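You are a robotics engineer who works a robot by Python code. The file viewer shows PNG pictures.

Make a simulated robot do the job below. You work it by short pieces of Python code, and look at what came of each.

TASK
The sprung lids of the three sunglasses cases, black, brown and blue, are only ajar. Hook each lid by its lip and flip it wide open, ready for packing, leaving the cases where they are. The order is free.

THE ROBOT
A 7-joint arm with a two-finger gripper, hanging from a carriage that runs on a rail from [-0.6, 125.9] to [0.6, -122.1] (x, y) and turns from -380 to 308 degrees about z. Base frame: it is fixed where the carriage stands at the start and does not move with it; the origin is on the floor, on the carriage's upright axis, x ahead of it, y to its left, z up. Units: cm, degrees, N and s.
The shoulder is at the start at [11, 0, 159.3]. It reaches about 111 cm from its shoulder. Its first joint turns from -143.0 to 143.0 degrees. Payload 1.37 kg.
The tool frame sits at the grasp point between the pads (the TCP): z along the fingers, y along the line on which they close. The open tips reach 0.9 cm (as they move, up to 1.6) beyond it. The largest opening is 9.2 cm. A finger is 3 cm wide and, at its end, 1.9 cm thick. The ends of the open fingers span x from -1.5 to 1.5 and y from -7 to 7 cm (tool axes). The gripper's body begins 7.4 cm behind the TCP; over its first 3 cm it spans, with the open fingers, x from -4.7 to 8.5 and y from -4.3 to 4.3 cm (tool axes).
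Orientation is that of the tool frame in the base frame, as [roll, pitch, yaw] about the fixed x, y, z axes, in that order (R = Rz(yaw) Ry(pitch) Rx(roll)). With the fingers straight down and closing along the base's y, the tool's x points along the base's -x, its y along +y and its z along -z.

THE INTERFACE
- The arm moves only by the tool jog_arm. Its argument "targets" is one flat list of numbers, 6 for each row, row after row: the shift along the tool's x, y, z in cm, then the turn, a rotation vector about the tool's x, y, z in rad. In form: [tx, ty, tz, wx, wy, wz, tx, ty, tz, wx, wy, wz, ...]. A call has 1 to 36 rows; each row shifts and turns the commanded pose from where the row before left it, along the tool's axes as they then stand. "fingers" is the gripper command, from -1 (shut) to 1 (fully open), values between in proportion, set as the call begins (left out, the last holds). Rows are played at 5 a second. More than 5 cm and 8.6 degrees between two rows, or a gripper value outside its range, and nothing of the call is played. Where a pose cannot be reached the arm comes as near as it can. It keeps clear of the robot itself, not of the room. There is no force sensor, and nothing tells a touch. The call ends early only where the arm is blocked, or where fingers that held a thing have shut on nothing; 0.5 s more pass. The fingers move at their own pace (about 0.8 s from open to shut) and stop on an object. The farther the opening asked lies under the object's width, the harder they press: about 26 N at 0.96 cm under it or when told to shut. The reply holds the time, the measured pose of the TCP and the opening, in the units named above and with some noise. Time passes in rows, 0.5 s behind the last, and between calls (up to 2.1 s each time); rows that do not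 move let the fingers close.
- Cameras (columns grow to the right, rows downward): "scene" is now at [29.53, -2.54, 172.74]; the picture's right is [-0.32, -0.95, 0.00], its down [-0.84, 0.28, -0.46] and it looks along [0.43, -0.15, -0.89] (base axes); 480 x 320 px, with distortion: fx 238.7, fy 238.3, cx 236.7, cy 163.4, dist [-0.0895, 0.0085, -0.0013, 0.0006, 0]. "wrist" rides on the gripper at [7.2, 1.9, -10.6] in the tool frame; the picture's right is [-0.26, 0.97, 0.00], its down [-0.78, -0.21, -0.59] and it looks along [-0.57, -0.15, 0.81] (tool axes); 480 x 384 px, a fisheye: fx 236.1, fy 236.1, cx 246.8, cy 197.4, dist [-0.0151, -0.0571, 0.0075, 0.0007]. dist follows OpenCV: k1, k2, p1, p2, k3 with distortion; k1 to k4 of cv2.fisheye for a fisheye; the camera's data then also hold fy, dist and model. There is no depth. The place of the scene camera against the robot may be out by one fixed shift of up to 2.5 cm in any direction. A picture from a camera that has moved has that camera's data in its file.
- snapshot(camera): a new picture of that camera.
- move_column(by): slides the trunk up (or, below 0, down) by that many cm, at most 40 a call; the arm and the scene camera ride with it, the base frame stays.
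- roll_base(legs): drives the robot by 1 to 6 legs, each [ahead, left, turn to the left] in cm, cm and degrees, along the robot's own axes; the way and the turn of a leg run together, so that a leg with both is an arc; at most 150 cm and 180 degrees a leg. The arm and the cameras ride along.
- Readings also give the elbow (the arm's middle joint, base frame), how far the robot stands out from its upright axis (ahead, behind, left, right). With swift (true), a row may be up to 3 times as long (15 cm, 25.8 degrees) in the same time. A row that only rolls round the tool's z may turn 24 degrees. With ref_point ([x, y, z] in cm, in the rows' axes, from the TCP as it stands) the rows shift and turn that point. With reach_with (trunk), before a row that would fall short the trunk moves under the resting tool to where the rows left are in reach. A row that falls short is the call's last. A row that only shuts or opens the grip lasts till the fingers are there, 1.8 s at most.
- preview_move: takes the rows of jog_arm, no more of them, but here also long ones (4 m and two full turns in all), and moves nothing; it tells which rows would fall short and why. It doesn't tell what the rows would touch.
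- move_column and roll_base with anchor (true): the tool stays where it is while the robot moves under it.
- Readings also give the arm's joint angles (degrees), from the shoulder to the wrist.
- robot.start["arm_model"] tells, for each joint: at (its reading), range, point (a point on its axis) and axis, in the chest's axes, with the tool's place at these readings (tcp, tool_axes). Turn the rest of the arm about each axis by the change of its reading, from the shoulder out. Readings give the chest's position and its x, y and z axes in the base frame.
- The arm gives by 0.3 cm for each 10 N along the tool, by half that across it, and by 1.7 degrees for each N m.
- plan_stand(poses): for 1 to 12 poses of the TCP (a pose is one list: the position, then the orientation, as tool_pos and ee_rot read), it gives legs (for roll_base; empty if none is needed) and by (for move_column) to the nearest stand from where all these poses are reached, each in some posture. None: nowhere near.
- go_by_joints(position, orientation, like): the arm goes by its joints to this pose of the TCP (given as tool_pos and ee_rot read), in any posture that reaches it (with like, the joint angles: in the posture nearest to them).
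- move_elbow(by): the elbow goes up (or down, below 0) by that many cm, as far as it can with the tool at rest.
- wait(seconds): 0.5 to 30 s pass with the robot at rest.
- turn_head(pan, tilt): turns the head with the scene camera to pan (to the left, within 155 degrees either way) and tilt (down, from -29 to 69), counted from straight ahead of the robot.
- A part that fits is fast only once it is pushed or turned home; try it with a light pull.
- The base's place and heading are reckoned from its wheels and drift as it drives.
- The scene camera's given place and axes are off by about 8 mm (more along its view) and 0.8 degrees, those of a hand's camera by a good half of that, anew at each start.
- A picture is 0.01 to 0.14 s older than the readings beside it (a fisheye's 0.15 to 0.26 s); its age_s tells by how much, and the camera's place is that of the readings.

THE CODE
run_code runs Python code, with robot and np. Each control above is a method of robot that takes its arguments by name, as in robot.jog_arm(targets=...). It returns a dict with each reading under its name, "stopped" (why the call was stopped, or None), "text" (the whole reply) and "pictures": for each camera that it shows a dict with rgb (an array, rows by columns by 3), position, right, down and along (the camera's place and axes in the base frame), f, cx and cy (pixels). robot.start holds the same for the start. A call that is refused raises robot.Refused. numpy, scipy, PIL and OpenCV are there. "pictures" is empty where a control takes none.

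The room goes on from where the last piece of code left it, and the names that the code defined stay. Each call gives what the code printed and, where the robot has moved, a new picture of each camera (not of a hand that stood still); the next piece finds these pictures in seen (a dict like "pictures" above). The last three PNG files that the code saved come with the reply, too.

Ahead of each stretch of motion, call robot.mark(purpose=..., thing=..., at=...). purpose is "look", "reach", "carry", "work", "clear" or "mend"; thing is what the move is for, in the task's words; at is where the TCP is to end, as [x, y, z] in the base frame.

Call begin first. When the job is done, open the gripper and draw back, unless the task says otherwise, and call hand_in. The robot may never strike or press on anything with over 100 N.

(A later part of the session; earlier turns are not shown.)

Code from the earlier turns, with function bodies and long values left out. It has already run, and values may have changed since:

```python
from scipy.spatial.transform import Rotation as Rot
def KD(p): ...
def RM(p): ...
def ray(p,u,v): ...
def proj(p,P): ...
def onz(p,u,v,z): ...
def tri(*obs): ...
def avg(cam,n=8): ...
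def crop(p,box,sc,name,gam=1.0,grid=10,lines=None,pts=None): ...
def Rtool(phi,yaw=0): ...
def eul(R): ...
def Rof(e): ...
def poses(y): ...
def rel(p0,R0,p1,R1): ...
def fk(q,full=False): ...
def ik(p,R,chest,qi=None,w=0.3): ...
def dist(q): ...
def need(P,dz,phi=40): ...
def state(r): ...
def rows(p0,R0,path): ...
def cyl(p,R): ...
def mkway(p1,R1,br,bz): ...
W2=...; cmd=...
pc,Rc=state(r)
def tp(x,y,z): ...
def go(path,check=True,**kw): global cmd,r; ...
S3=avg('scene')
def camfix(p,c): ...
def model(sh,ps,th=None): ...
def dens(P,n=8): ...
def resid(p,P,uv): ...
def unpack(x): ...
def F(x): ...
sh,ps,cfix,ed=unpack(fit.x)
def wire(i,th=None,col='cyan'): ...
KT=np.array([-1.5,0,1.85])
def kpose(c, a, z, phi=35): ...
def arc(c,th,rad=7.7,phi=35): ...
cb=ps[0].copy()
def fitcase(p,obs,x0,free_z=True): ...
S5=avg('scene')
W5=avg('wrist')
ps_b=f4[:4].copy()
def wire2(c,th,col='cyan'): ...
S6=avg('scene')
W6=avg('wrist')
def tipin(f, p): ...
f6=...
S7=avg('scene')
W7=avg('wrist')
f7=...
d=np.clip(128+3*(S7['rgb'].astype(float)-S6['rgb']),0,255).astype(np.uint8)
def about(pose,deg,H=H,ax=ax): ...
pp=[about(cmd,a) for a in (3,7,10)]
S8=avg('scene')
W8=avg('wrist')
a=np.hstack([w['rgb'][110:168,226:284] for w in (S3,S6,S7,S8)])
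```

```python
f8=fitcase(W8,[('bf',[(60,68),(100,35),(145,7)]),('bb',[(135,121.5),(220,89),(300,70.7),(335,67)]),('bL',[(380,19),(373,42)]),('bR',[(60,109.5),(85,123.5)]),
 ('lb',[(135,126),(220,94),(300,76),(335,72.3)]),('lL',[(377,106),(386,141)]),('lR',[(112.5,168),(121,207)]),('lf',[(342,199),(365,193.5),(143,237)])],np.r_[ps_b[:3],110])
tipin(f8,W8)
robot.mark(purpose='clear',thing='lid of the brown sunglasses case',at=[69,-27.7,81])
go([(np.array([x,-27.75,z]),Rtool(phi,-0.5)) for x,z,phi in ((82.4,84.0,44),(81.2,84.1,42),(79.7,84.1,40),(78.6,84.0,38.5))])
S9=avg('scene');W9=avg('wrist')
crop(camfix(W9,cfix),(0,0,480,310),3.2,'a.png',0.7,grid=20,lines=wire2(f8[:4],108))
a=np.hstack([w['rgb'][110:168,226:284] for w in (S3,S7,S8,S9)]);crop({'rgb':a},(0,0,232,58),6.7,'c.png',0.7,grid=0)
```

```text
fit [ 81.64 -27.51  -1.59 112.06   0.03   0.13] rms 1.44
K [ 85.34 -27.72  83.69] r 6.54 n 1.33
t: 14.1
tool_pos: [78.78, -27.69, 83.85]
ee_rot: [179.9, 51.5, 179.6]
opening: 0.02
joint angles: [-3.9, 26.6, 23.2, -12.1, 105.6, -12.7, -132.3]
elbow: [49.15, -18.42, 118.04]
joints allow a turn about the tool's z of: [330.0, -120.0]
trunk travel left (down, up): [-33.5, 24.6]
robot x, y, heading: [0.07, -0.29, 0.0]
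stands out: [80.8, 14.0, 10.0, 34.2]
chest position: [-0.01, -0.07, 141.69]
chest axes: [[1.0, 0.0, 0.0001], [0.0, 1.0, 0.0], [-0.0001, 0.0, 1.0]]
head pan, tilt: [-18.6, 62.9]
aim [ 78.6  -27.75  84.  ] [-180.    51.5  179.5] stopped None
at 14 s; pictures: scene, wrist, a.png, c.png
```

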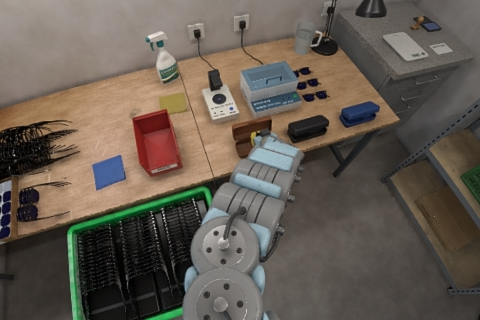

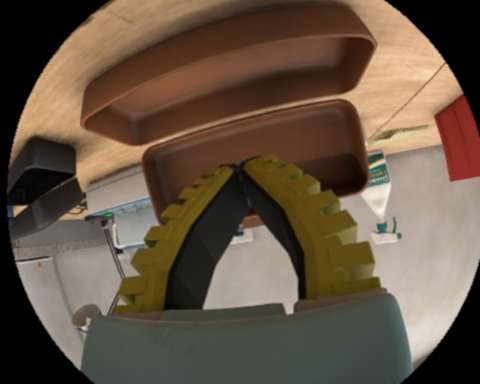

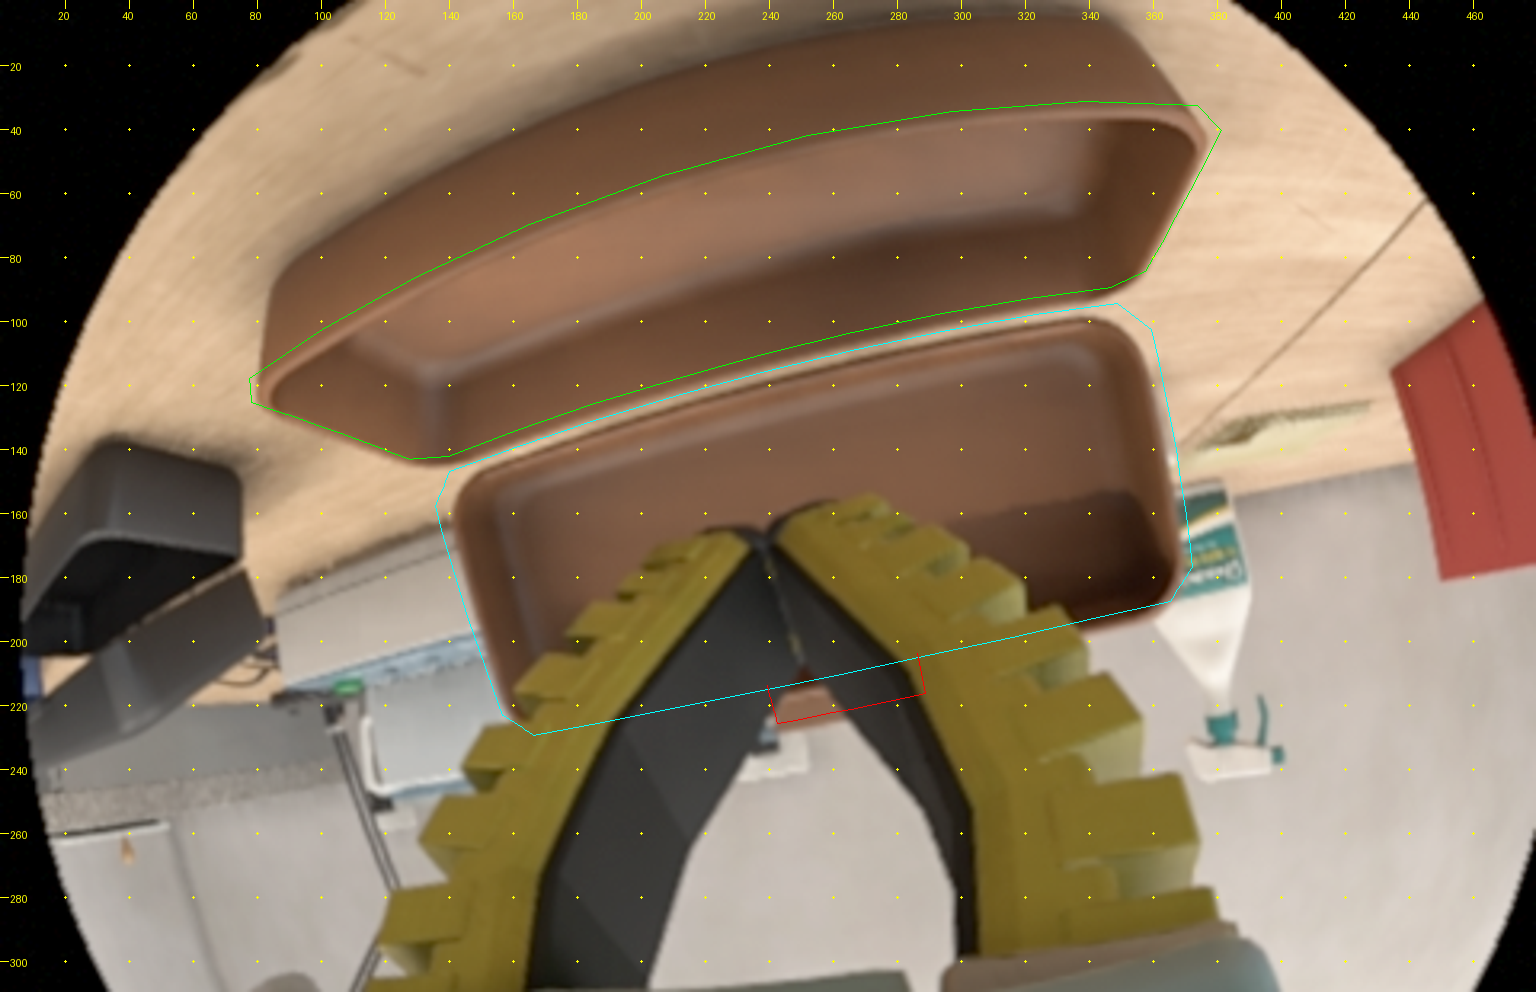

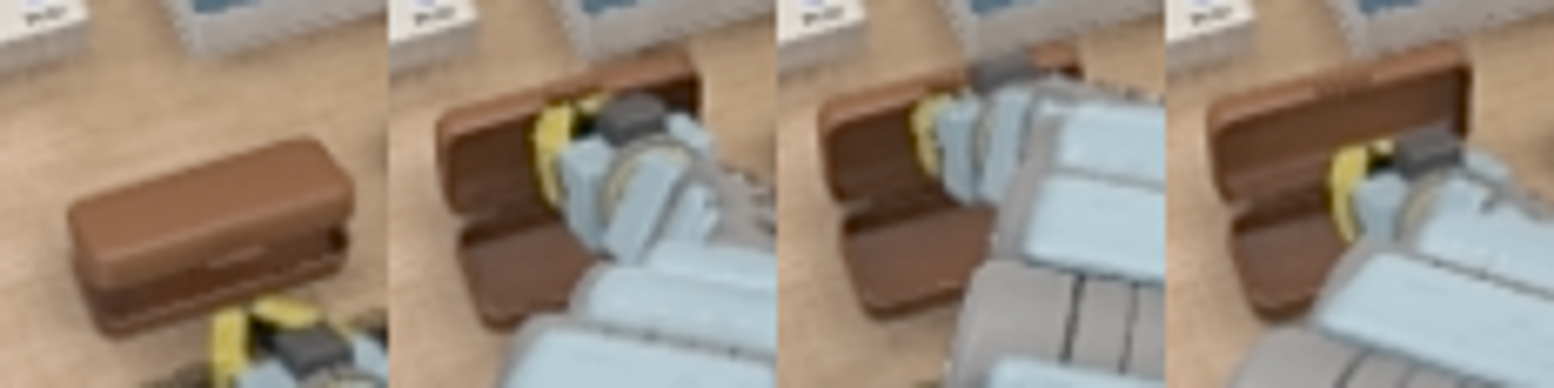

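```python
ok=go([(np.array([x,-27.75,z]),Rtool(phi,yw)) for x,z,phi,yw in ((77.4,83.9,37.5,-0.4),(75.2,83.4,36.3,-0.1),(72.6,82.5,35.4,0.3),(70.3,81.5,35,0.7),(69.2,81.0,35,1.0))])
if ok:
    W10=avg('wrist',4);S10=avg('scene',4)
    robot.mark(purpose='reach',thing='lip of the black case lid',at=[69.2,-52.7,81])
    r=robot.roll_base(legs=[[0.12,-24.95,0]]);print(r['text'],r['stopped'])
    S11=avg('scene');W11=avg('wrist')
    crop(camfix(W11,cfix),(0,50,480,310),3.2,'a.png',0.6,grid=20,lines=wire2(f8[:4],108)+wire(1)+wire(2))
    crop(W11,(130,85,380,235),6.2,'b.png',0.55)
    crop(camfix(W10,cfix),(0,50,480,310),3.2,'c.png',0.6,grid=20,lines=wire2(f8[:4],108)+wire(1)+wire(2))
```

```text
t: 15.6
tool_pos: [69.44, -27.77, 80.85]
ee_rot: [-180.0, 54.8, -179.1]
opening: 0.02
joint angles: [-17.9, 23.4, 33.3, -13.5, 112.6, -18.4, -139.6]
elbow: [43.59, -16.91, 114.82]
joints allow a turn about the tool's z of: [320.0, -80.0]
trunk travel left (down, up): [-33.5, 24.6]
robot x, y, heading: [0.07, -0.29, 0.0]
stands out: [71.5, 14.0, 11.8, 34.6]
chest position: [-0.0, -0.09, 141.89]
chest axes: [[1.0, 0.0, 0.0], [0.0, 1.0, 0.0], [0.0, 0.0, 1.0]]
head pan, tilt: [-18.6, 62.9]
aim [ 69.2  -27.75  81.  ] [-180.   55. -179.] stopped None
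t: 17.6
tool_pos: [69.5, -52.1, 80.96]
ee_rot: [179.9, 54.8, -179.0]
opening: 0.02
joint angles: [-17.9, 23.4, 33.3, -13.5, 112.5, -18.4, -139.6]
elbow: [43.52, -41.65, 114.84]
trunk travel left (down, up): [-33.6, 24.5]
robot x, y, heading: [-0.23, -24.6, 0.1]
stands out: [71.5, 14.0, 11.8, 34.6]
chest position: [0.17, -24.57, 141.93]
chest axes: [[1.0, 0.0033, 0.0], [-0.0033, 1.0, 0.0], [0.0, 0.0, 1.0]]
head pan, tilt: [-18.6, 62.9] None
at 18 s; pictures: scene, wrist, a.png, b.png, c.png
```

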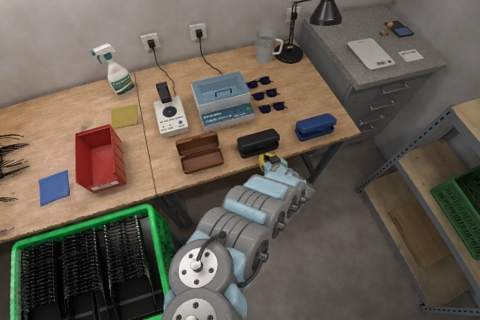

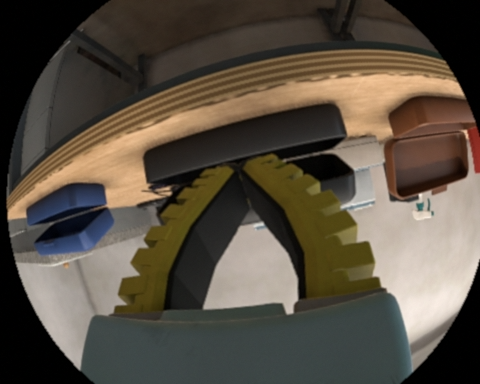

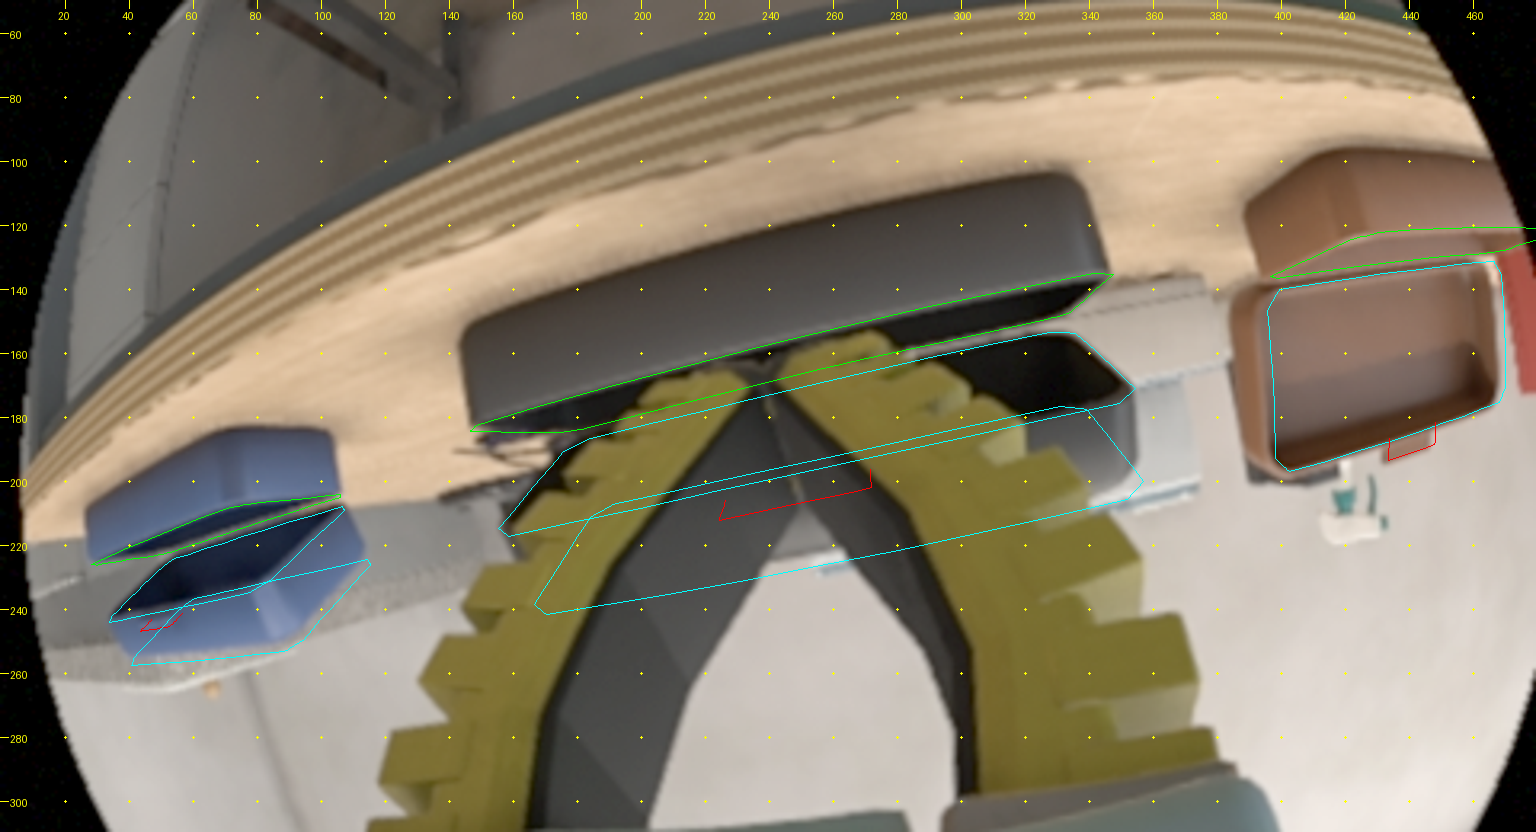

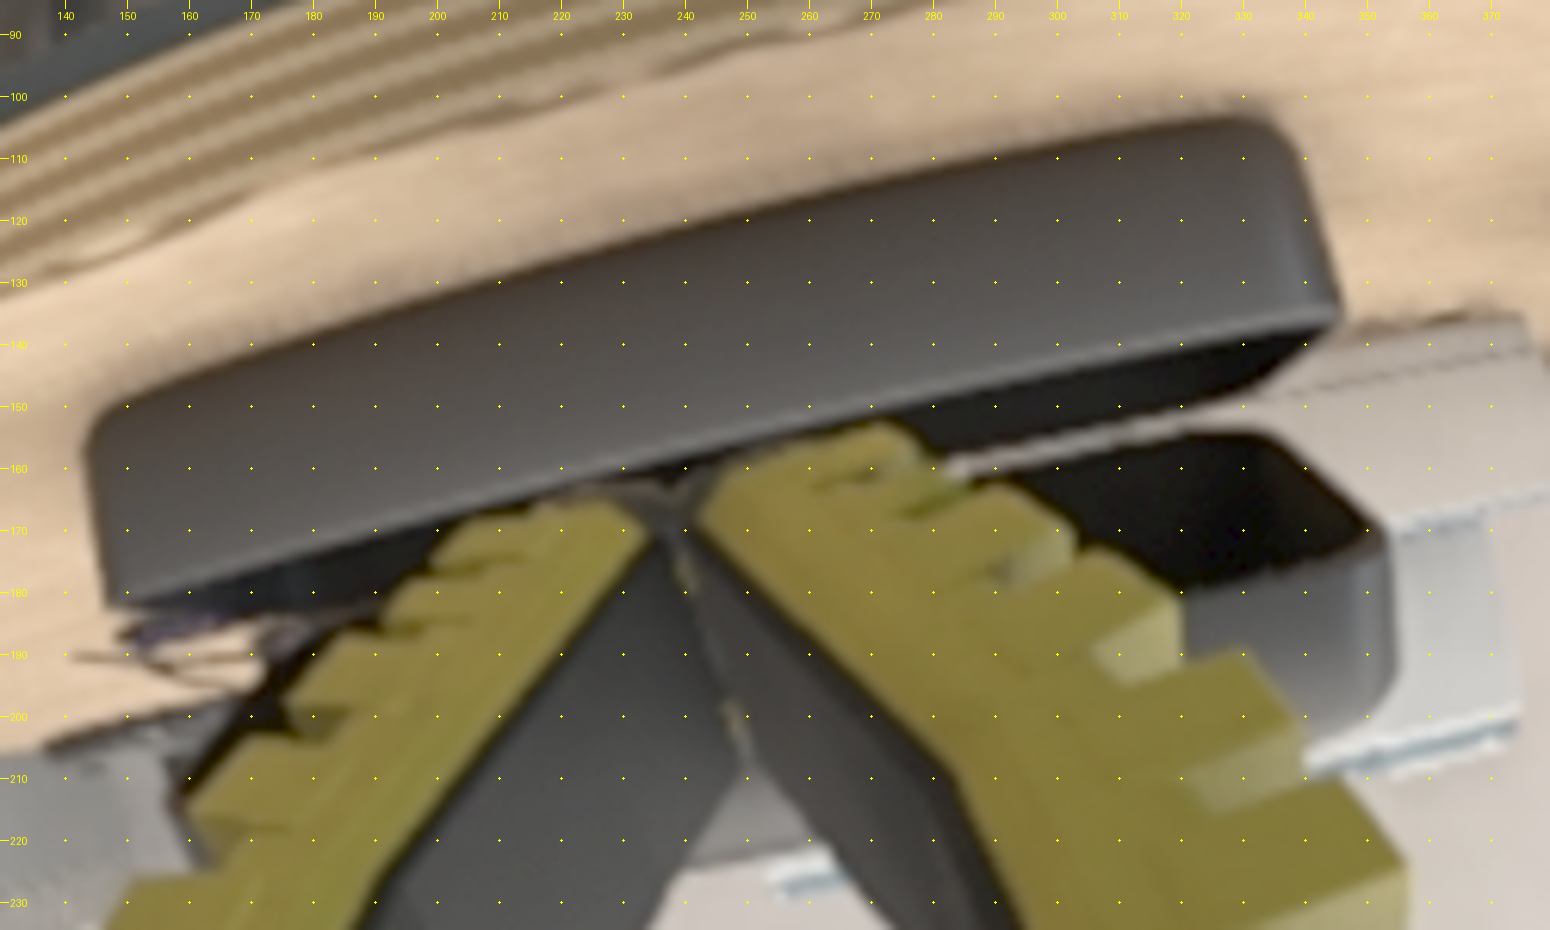

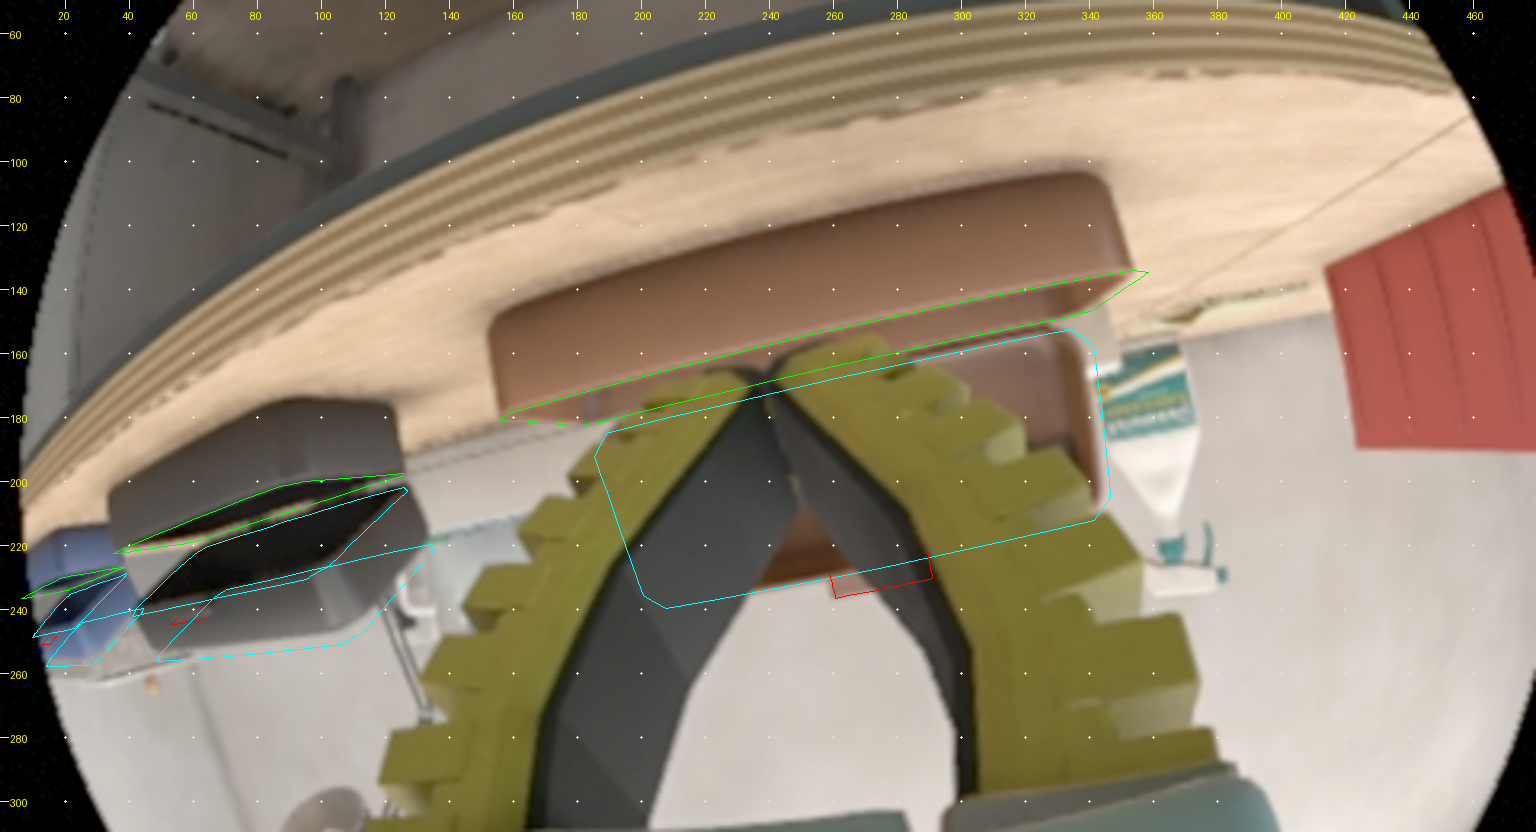

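```python
fk1=fitcase(W11,[('bf',[(165,176.3),(200,166.3),(240,156),(280,146.3),(320,137.5)]),('bb',[(284,158.5),(320,150.5)]),('b2',[(346,135)]),('b5',[(146.7,182)]),('bL',[(340,141.5)]),
  ('lb',[(290,160.5),(320,154)]),('lL',[(346,164),(339,157.5)]),('lR',[(165,202.5)]),('l2',[(352.7,170.5)]),('l5',[(156.3,213)]),('lf',[(322,180),(338,176.3)])],ps[1])
print('was',ps[1].round(2))
f9=fitcase(W9,[('bf',[(110,96),(200,56.5),(300,36)]),('bb',[(160,136),(240,111.5),(320,95.5)]),('bL',[(370,60)]),('bR',[(105,135)]),('lb',[(160,141),(240,116),(320,100.5)]),('lL',[(362,135),(367,165)]),('lR',[(145,180),(153,208)]),('lf',[(345,196.5),(252,216)])],f8)
def Kcam(p):
    Rt=RM(p)@np.linalg.inv(Rc.T@RM(W2));return p['position']+Rt@(KT-Rc.T@(W2['position']-pc))
print(Kcam(W10)-(cmd[0]+cmd[1]@KT),Kcam(W11)-Kcam(W10))
from scipy.interpolate import CubicSpline
KP=np.array([(-9.3,80.7),(-8.3,80.05),(-7.4,79.8),(-6.75,80.1),(-6.33,81.08),(-5.7,82.35),(-4.8,83.48),(-3.58,84.33),(-2.09,84.91),(-0.66,85.16),(1.0,85.24),(2.07,85.15),(2.9,84.95)])
sl=np.r_[0,np.cumsum(np.linalg.norm(np.diff(KP,axis=0),axis=1))];SP=CubicSpline(sl,KP)
def kp(c,a,z): return kpose(c,a-0.6,z-77.7)
def flip(c):
    ss=np.r_[np.linspace(0,sl[-1]-1.1,16),sl[-1]-0.4,sl[-1]]
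    return [kp(c,*SP(s_)) for s_ in ss]
ck=np.r_[(fk1[:2]*2+ps[1][:2])/3,1.2]
cmd_new=(Kcam(W11)+[0,0.1,0.15]-cmd[1]@KT,cmd[1]);print(cmd_new[0],ck)
print([p.round(1).tolist() for p,R in flip(ck)])
print(robot.preview_move(targets=rows(*cmd_new,flip(ck)))['text'])
```

```text
fit [ 81.88 -52.77   0.06  22.76  -0.13  -0.  ] rms 0.43
was [ 81.59 -52.69   1.38  22.54]
fit [ 81.77 -27.6   -2.16 110.61  -0.01   0.12] rms 1.6
[ 0.20520698 -0.13164686 -0.21171094] [  0.07533896 -24.34057878   0.0035416 ]
[ 69.48054594 -52.12222564  80.94183065] [ 81.78053605 -52.74802612   1.2       ]
[[70.1, -53.0, 80.5], [70.9, -53.0, 80.0], [71.7, -53.0, 79.6], [72.6, -52.9, 79.9], [73.0, -52.9, 80.7], [73.3, -52.9, 81.6], [73.8, -52.9, 82.3], [74.4, -52.9, 83.1], [75.1, -52.9, 83.7], [75.8, -52.9, 84.2], [76.7, -52.9, 84.5], [77.6, -52.8, 84.8], [78.5, -52.8, 85.0], [79.4, -52.8, 85.0], [80.3, -52.8, 85.1], [81.2, -52.8, 85.0], [81.9, -52.7, 84.9], [82.3, -52.7, 84.8]]
every row is in reach
at 18 s; pictures: scene, wrist
```

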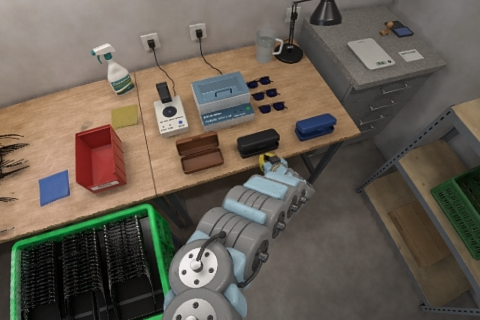

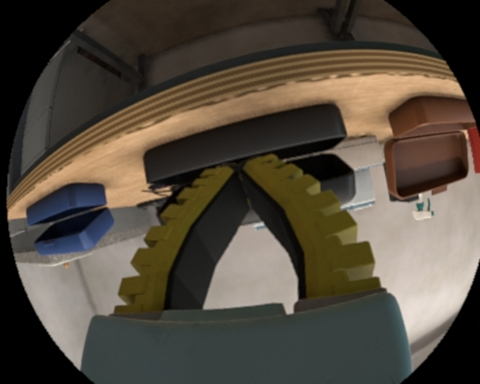

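```python
cmd=(np.array([69.35,-52.1,81.0]),cmd[1]);ck=np.array([81.8,-52.75,0.6])
pp=flip(ck);pp[0]=(pp[0][0]+[0,0.35,0],pp[0][1])
robot.mark(purpose='work',thing='lid of the black sunglasses case',at=[float(v) for v in pp[-1][0].round(1)])
go(pp)
S12=avg('scene');W12=avg('wrist')
crop(camfix(W12,cfix),(0,0,480,310),3.2,'a.png',0.55,grid=20,lines=wire2(np.r_[ck,0],110))
crop(W12,(20,0,410,240),4,'b.png',0.5)
a=np.hstack([w['rgb'][105:168,170:345] for w in (S11,S12)]);crop({'rgb':a},(0,0,350,63),4.5,'c.png',0.7,grid=0)
```

```text
t: 21.7
tool_pos: [82.58, -52.74, 84.62]
ee_rot: [-180.0, 54.8, -179.6]
opening: 0.02
joint angles: [0.8, 23.9, 18.2, -8.0, 104.9, -12.3, -121.4]
elbow: [49.57, -42.67, 115.13]
joints allow a turn about the tool's z of: [320.0, -110.0]
trunk travel left (down, up): [-33.6, 24.5]
robot x, y, heading: [0.17, -24.89, -0.1]
stands out: [84.5, 14.0, 10.0, 34.9]
chest position: [0.06, -24.59, 142.19]
chest axes: [[1.0, 0.0032, 0.0], [-0.0032, 1.0, 0.0], [0.0, 0.0, 1.0]]
head pan, tilt: [-18.6, 62.9]
aim [ 82.32 -52.74  84.78] [ 180.    55.  -179.4] stopped None
at 22 s; pictures: scene, wrist, a.png, b.png, c.png
```

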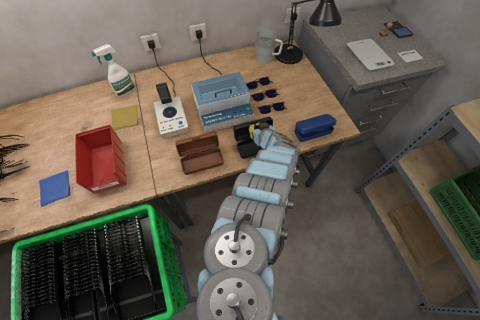

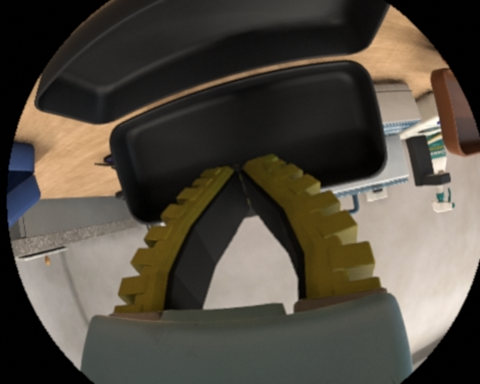

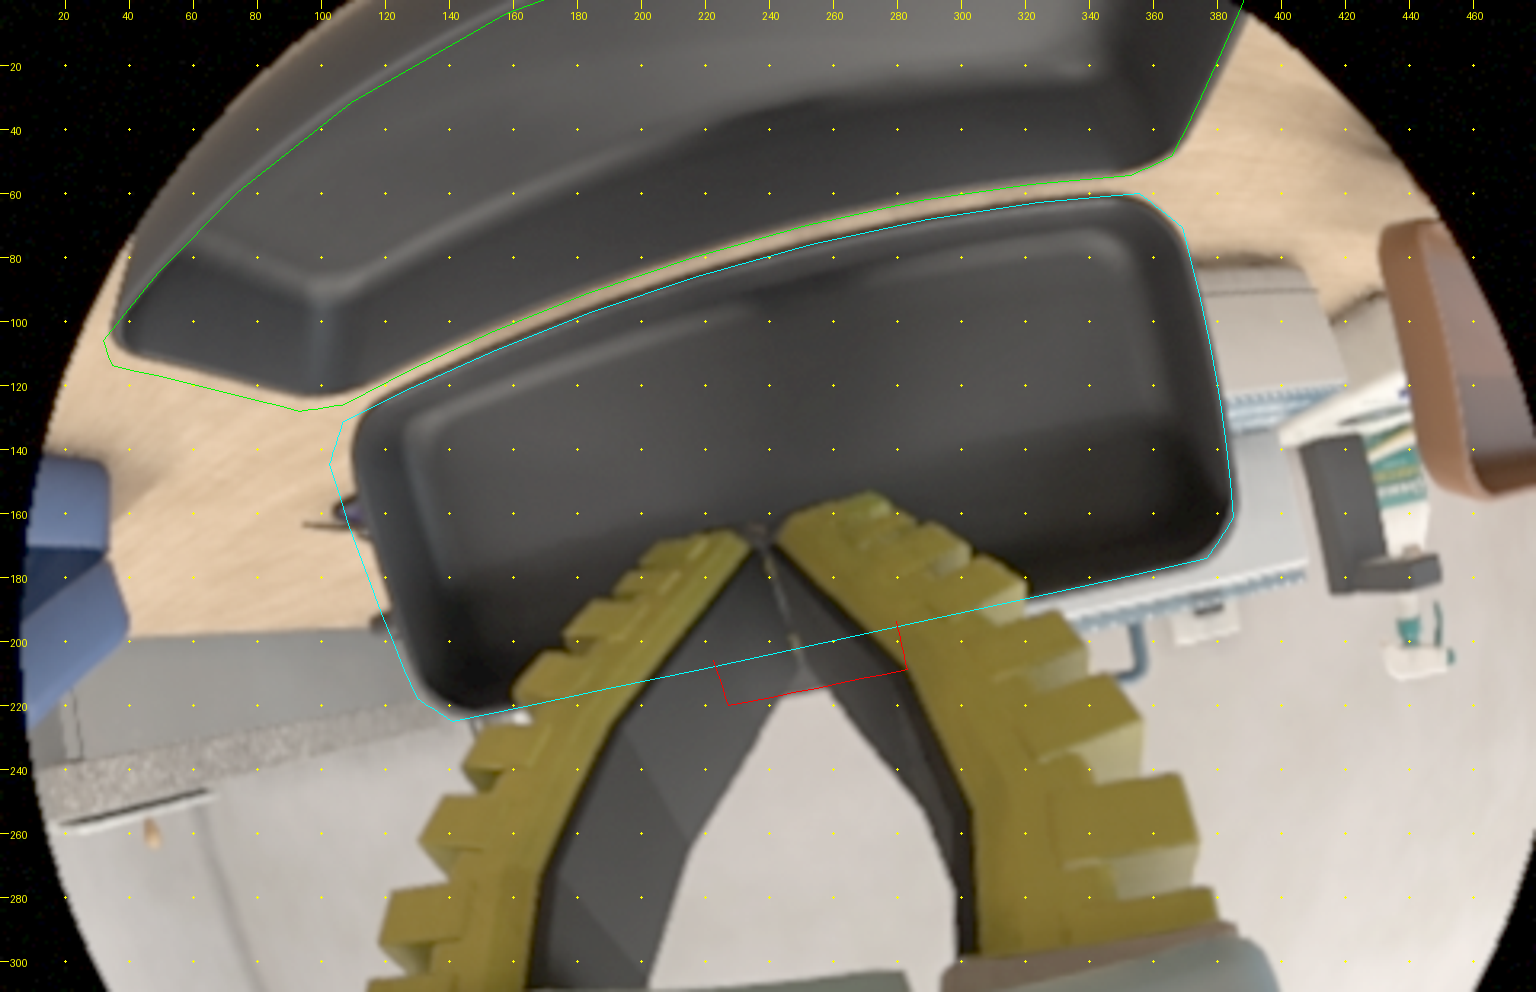

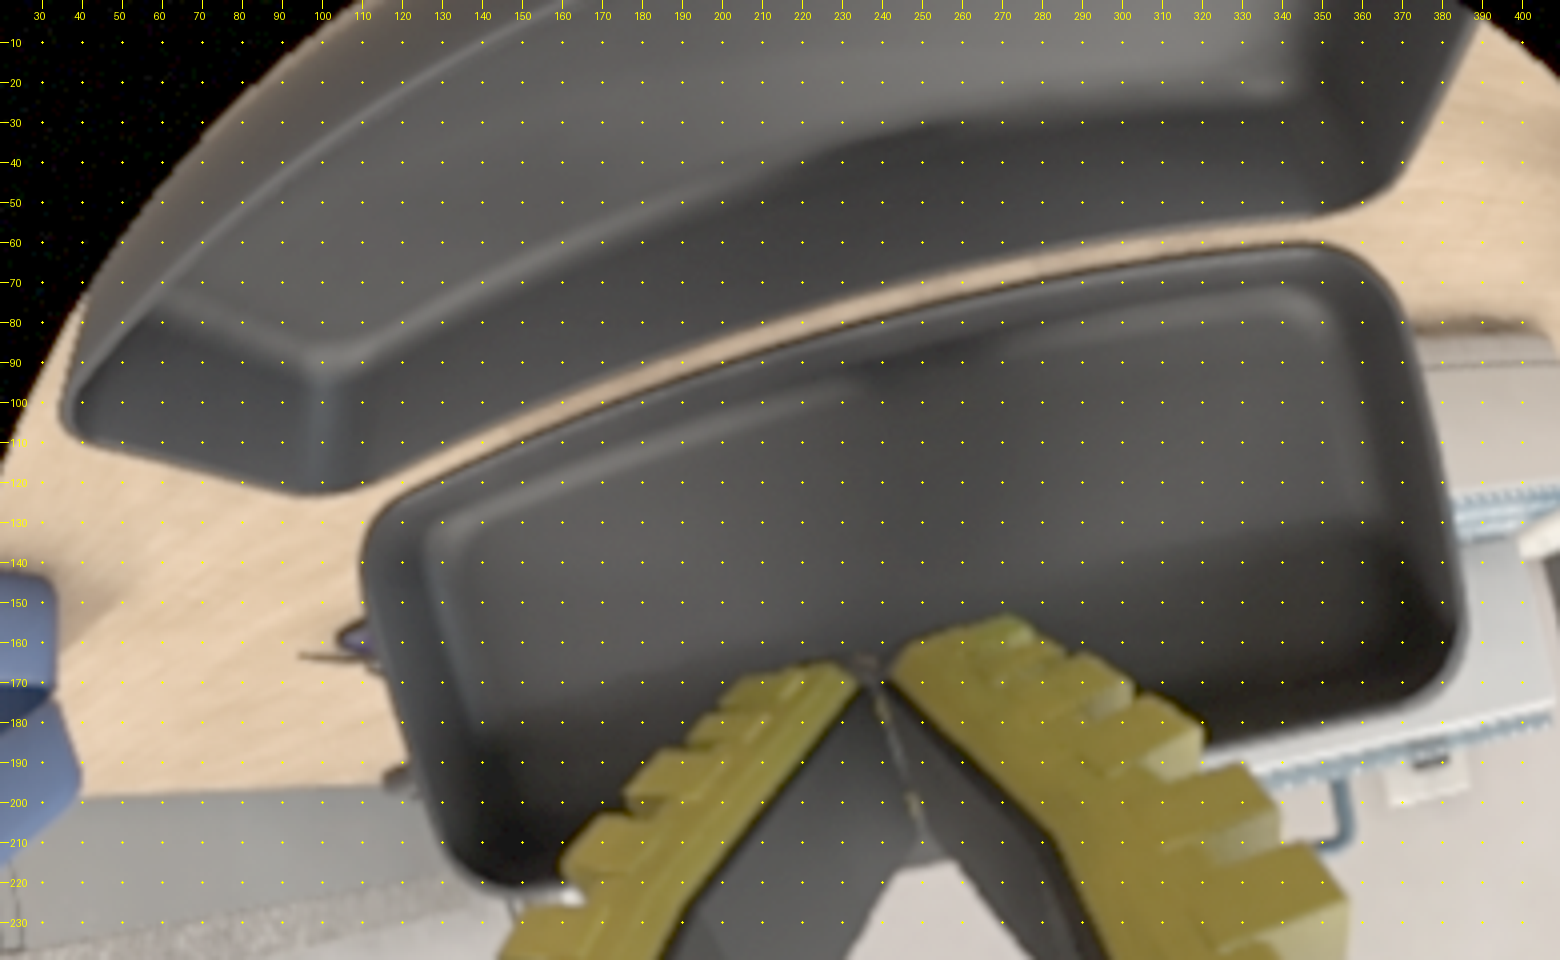

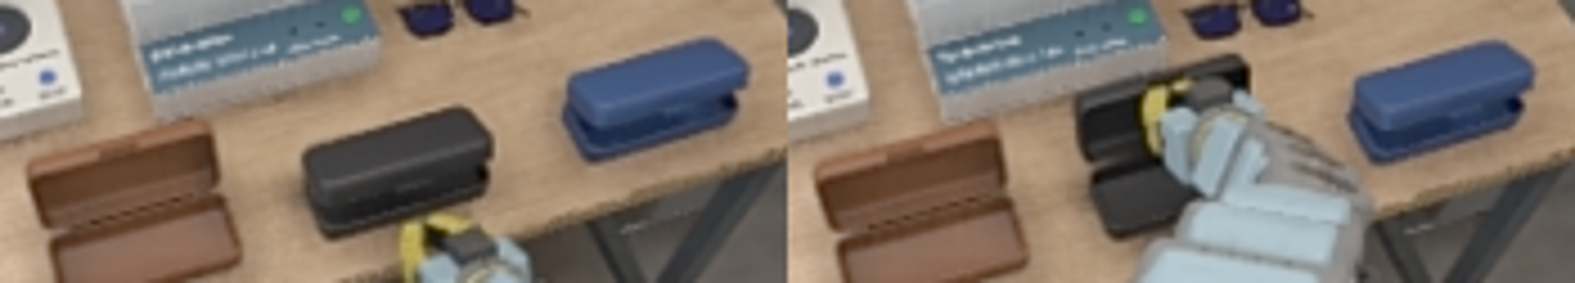

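```python
f12=fitcase(W12,[('bf',[(60,68),(100,31),(140,8.5)]),('bb',[(130,112),(220,76.5),(300,58),(335,54.2)]),('bL',[(384,15),(374,35)]),('bR',[(55,113.5),(80,120.5)]),
 ('lb',[(130,117),(220,81.7),(300,63.3),(335,60)]),('lL',[(376,98),(383,134)]),('lR',[(112,160),(121.5,194)]),('lf',[(325,187),(360,179.3),(153,221.5)])],np.r_[ck,110])
tipin(f12,W12)
```

```text
fit [ 81.66 -52.55  -0.12 110.27  -0.12   0.05] rms 1.39
K [ 84.76 -52.75  84.6 ] r 7.36 n 0.59
at 22 s; pictures: none, as the robot has not moved
```

```python
robot.mark(purpose='clear',thing='lid of the black sunglasses case',at=[69.3,-52.7,81])
ok=go([(np.array([x,-52.74,z]),Rtool(35,0.6)) for x,z in ((81.6,84.8),(80,84.7),(77.7,84.3),(75,83.5),(72.4,82.5),(70.3,81.5),(69.3,81.0))])
if ok:
    W13=avg('wrist',4);S13=avg('scene',4)
    crop(camfix(W13,cfix),(0,50,480,310),3.2,'c.png',0.55,grid=20,lines=wire2(f12[:4],110)+wire(2))
```

```text
t: 24.1
tool_pos: [69.58, -52.7, 80.77]
ee_rot: [179.9, 54.8, -179.6]
opening: 0.02
joint angles: [-18.8, 23.0, 33.7, -13.2, 112.5, -18.4, -137.8]
elbow: [43.51, -41.72, 114.37]
joints allow a turn about the tool's z of: [320.0, -80.0]
trunk travel left (down, up): [-33.6, 24.5]
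robot x, y, heading: [0.17, -24.89, -0.1]
stands out: [71.4, 14.0, 12.0, 35.1]
chest position: [0.03, -24.52, 141.51]
chest axes: [[1.0, 0.0033, 0.0], [-0.0033, 1.0, 0.0], [0.0, 0.0, 1.0]]
head pan, tilt: [-18.6, 62.9]
aim [ 69.3  -52.74  81.  ] [ 180.    55.  -179.4] stopped None
at 24 s; pictures: scene, wrist, c.png
```

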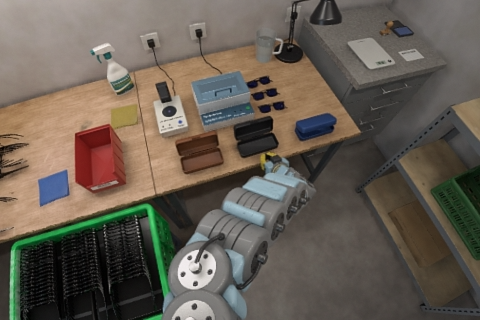

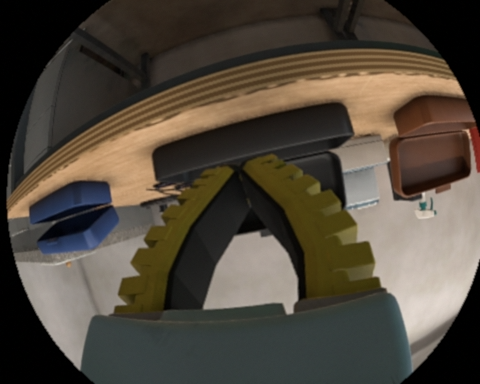

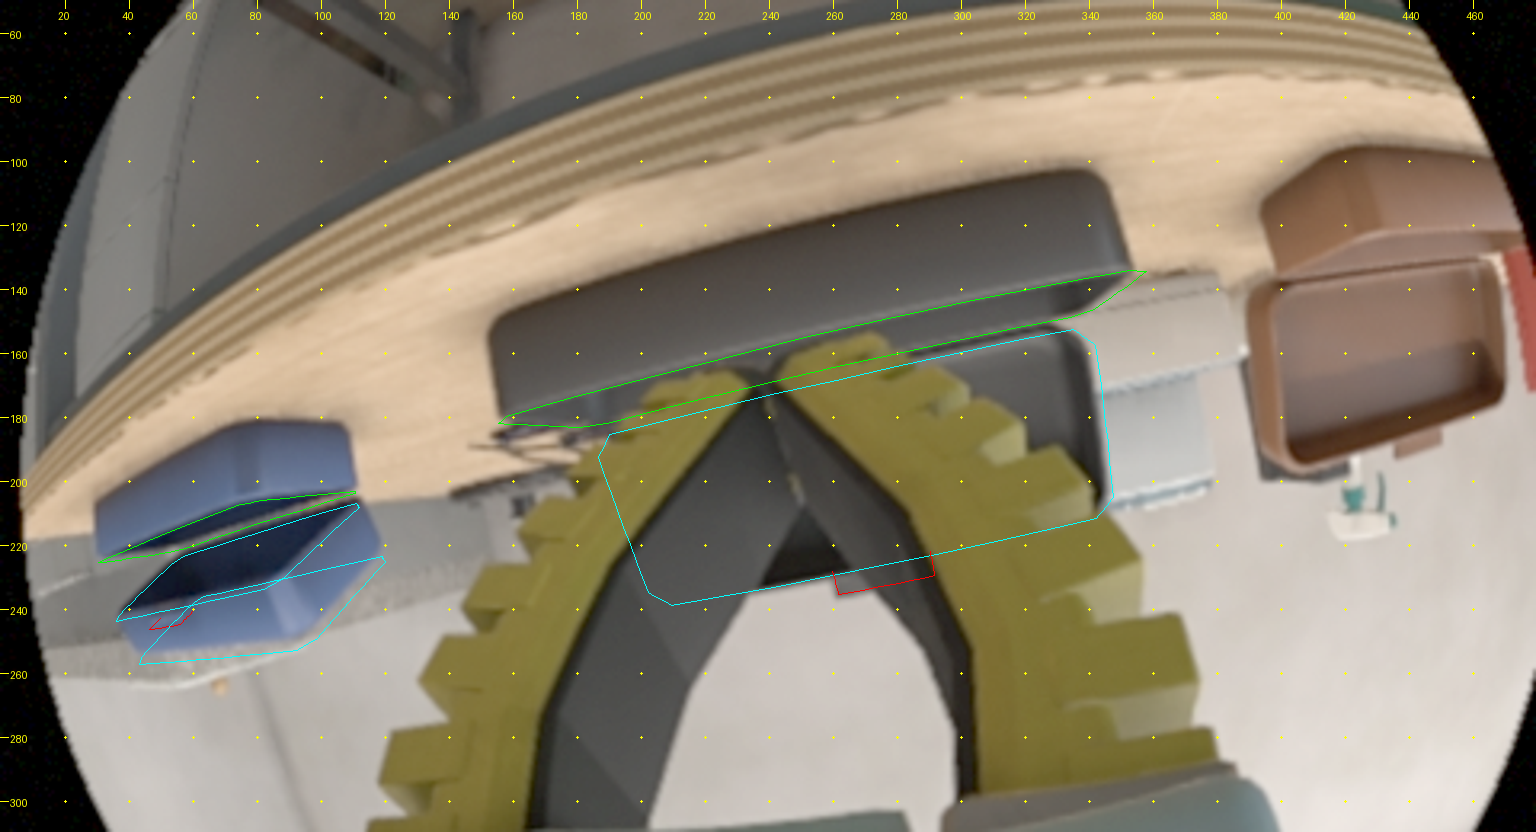

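```python
robot.mark(purpose='reach',thing='lip of the blue case lid',at=[69.4,-80.9,81])
r=robot.roll_base(legs=[[0.13,-28.3,0]]);print(r['text'],r['stopped'])
S14=avg('scene');W14=avg('wrist')
crop(camfix(W14,cfix),(0,50,480,310),3.2,'a.png',0.6,grid=20,lines=wire2(f12[:4],110)+wire(2))
crop(W14,(130,85,380,235),6.2,'b.png',0.6)
print(Kcam(W13)-(cmd[0]+cmd[1]@KT),Kcam(W14)-Kcam(W13))
```

```text
t: 26.2
tool_pos: [69.69, -80.95, 80.81]
ee_rot: [179.9, 54.8, -179.7]
opening: 0.02
joint angles: [-19.0, 23.1, 33.8, -13.2, 112.5, -18.4, -137.9]
elbow: [43.65, -70.0, 114.42]
trunk travel left (down, up): [-33.3, 24.8]
robot x, y, heading: [-0.09, -52.86, 0.1]
stands out: [71.4, 14.0, 12.0, 35.0]
chest position: [0.25, -52.81, 141.6]
chest axes: [[1.0, 0.0018, 0.0], [-0.0018, 1.0, 0.0001], [0.0, -0.0001, 1.0]]
head pan, tilt: [-18.6, 62.9] None
[ 0.13656805 -0.13510049 -0.23523286] [  0.10451624 -28.2132117    0.06589461]
at 26 s; pictures: scene, wrist, a.png, b.png
```

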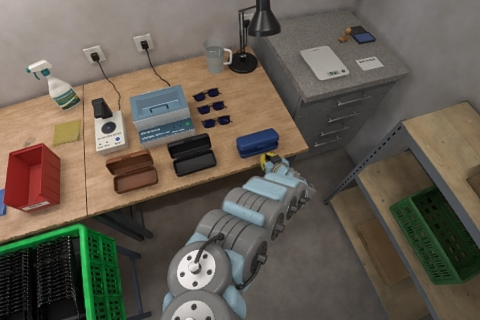

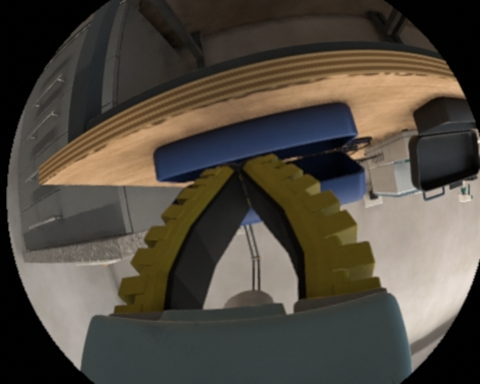

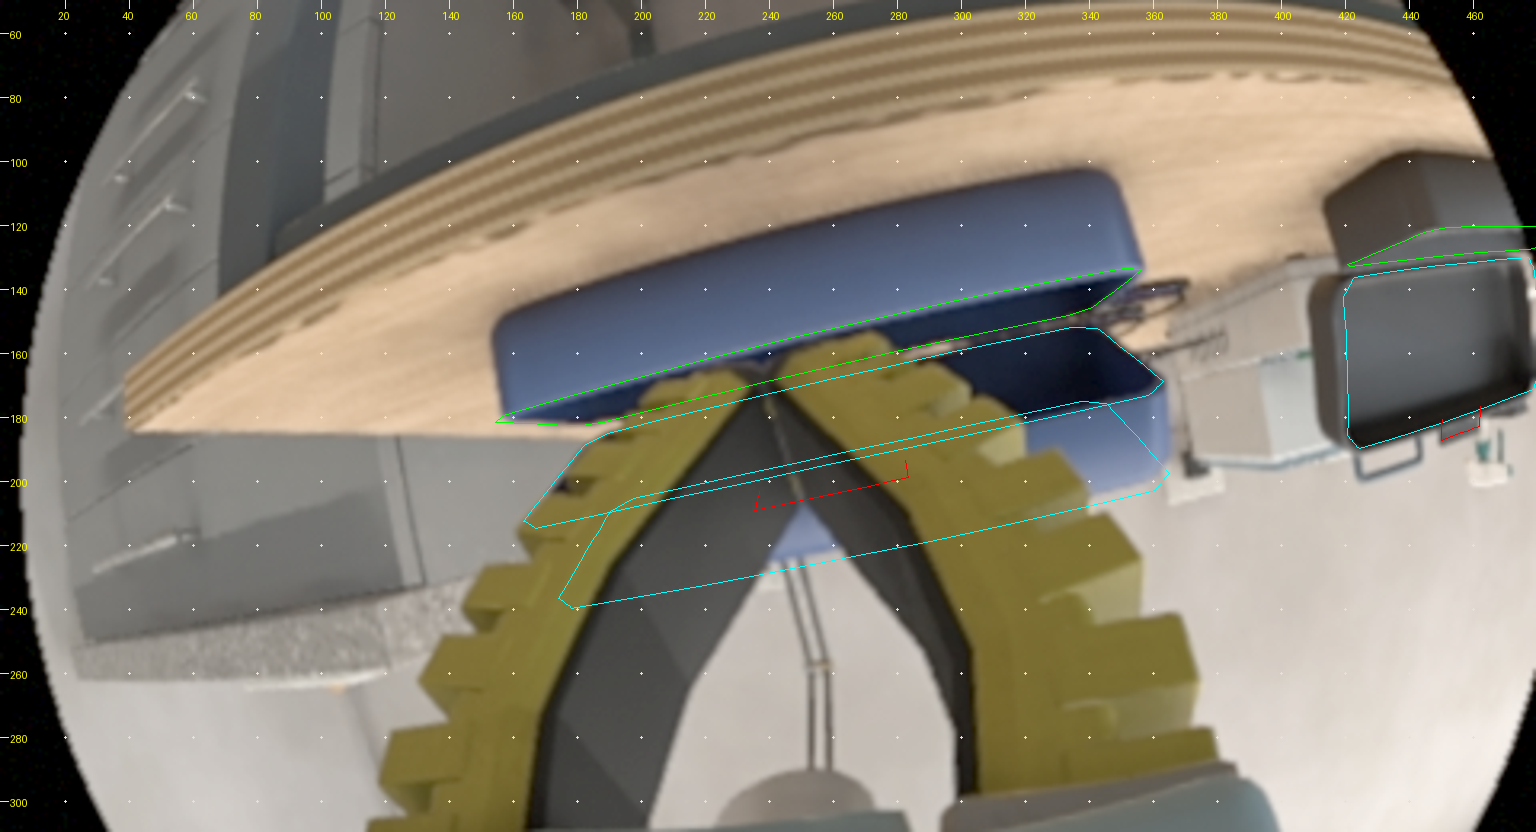

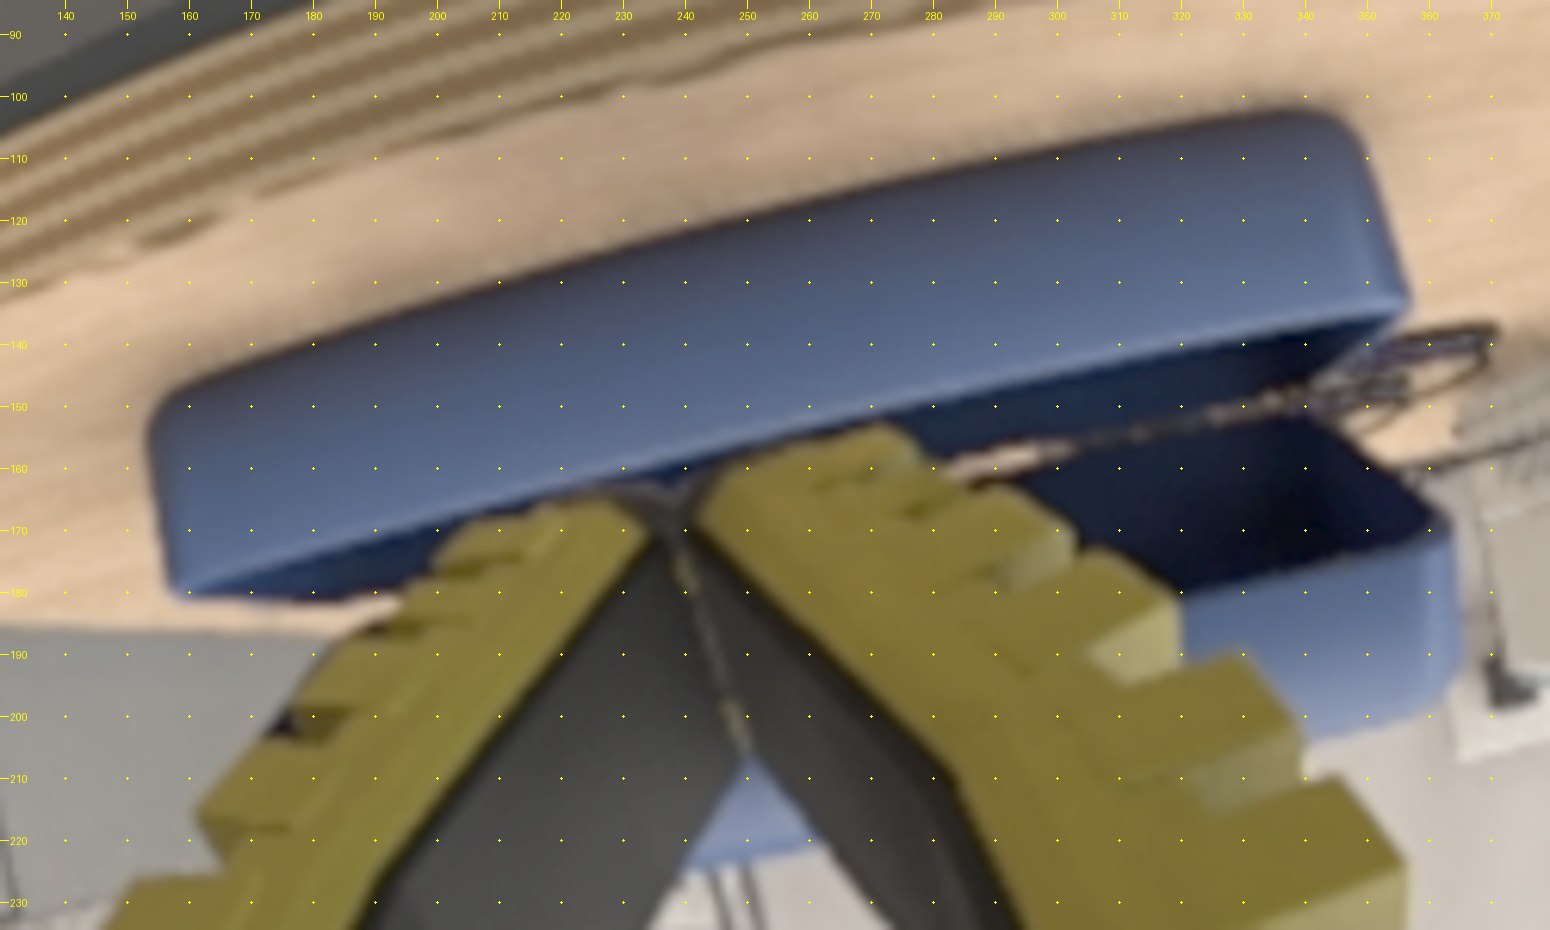

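```python
fb=fitcase(W14,[('bf',[(175,174.5),(200,167),(240,156.7),(280,147),(320,138.2)]),('bb',[(190,181),(284,158.7),(320,151.3)]),('b2',[(357,133.5)]),('b5',[(156.7,180.5)]),('bL',[(348,141.5)]),
  ('lb',[(292,161),(320,154)]),('lL',[(355,162),(348,156)]),('lR',[(179,192.5)]),('l2',[(363.5,168.7)]),('lf',[(322,181.2),(348,174.7)])],ps[2])
print('was',ps[2].round(2))
if np.abs(fb[:2]-ps[2][:2]).max()<0.6:
    cmd=(cmd[0]+[0.12,-28.22,0.04],cmd[1]);cu=np.r_[fb[0]-0.08,fb[1],fb[2]+0.3]
    pp=flip(cu)
    robot.mark(purpose='work',thing='lid of the blue sunglasses case',at=[float(v) for v in pp[-1][0].round(1)])
    go(pp)
    S15=avg('scene');W15=avg('wrist')
    crop(camfix(W15,cfix),(0,0,480,310),3.2,'a.png',0.55,grid=20,lines=wire2(np.r_[cu,0],110))
    crop(W15,(20,0,410,240),4,'b.png',0.5)
    a=np.hstack([w['rgb'][110:185,150:320] for w in (S14,S15)]);crop({'rgb':a},(0,0,340,75),4.5,'c.png',0.7,grid=0)
```

```text
fit [ 81.95 -80.77  -0.31  22.93  -0.04  -0.03] rms 0.4
was [ 81.77 -80.87   0.38  22.48]
t: 30.7
tool_pos: [82.61, -80.89, 84.66]
ee_rot: [179.9, 54.7, 179.9]
opening: 0.02
joint angles: [-2.9, 24.4, 20.5, -8.5, 104.7, -12.5, -121.4]
elbow: [50.05, -70.44, 115.32]
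joints allow a turn about the tool's z of: [320.0, -120.0]
trunk travel left (down, up): [-33.3, 24.8]
robot x, y, heading: [0.52, -53.07, 0.1]
stands out: [84.4, 14.0, 10.0, 34.6]
chest position: [0.3, -52.92, 141.44]
chest axes: [[1.0, 0.0017, 0.0001], [-0.0017, 1.0, -0.0001], [-0.0001, 0.0001, 1.0]]
head pan, tilt: [-18.6, 62.9]
aim [ 82.39 -80.77  84.78] [180.  55. 180.] stopped None
at 31 s; pictures: scene, wrist, a.png, b.png, c.png
```

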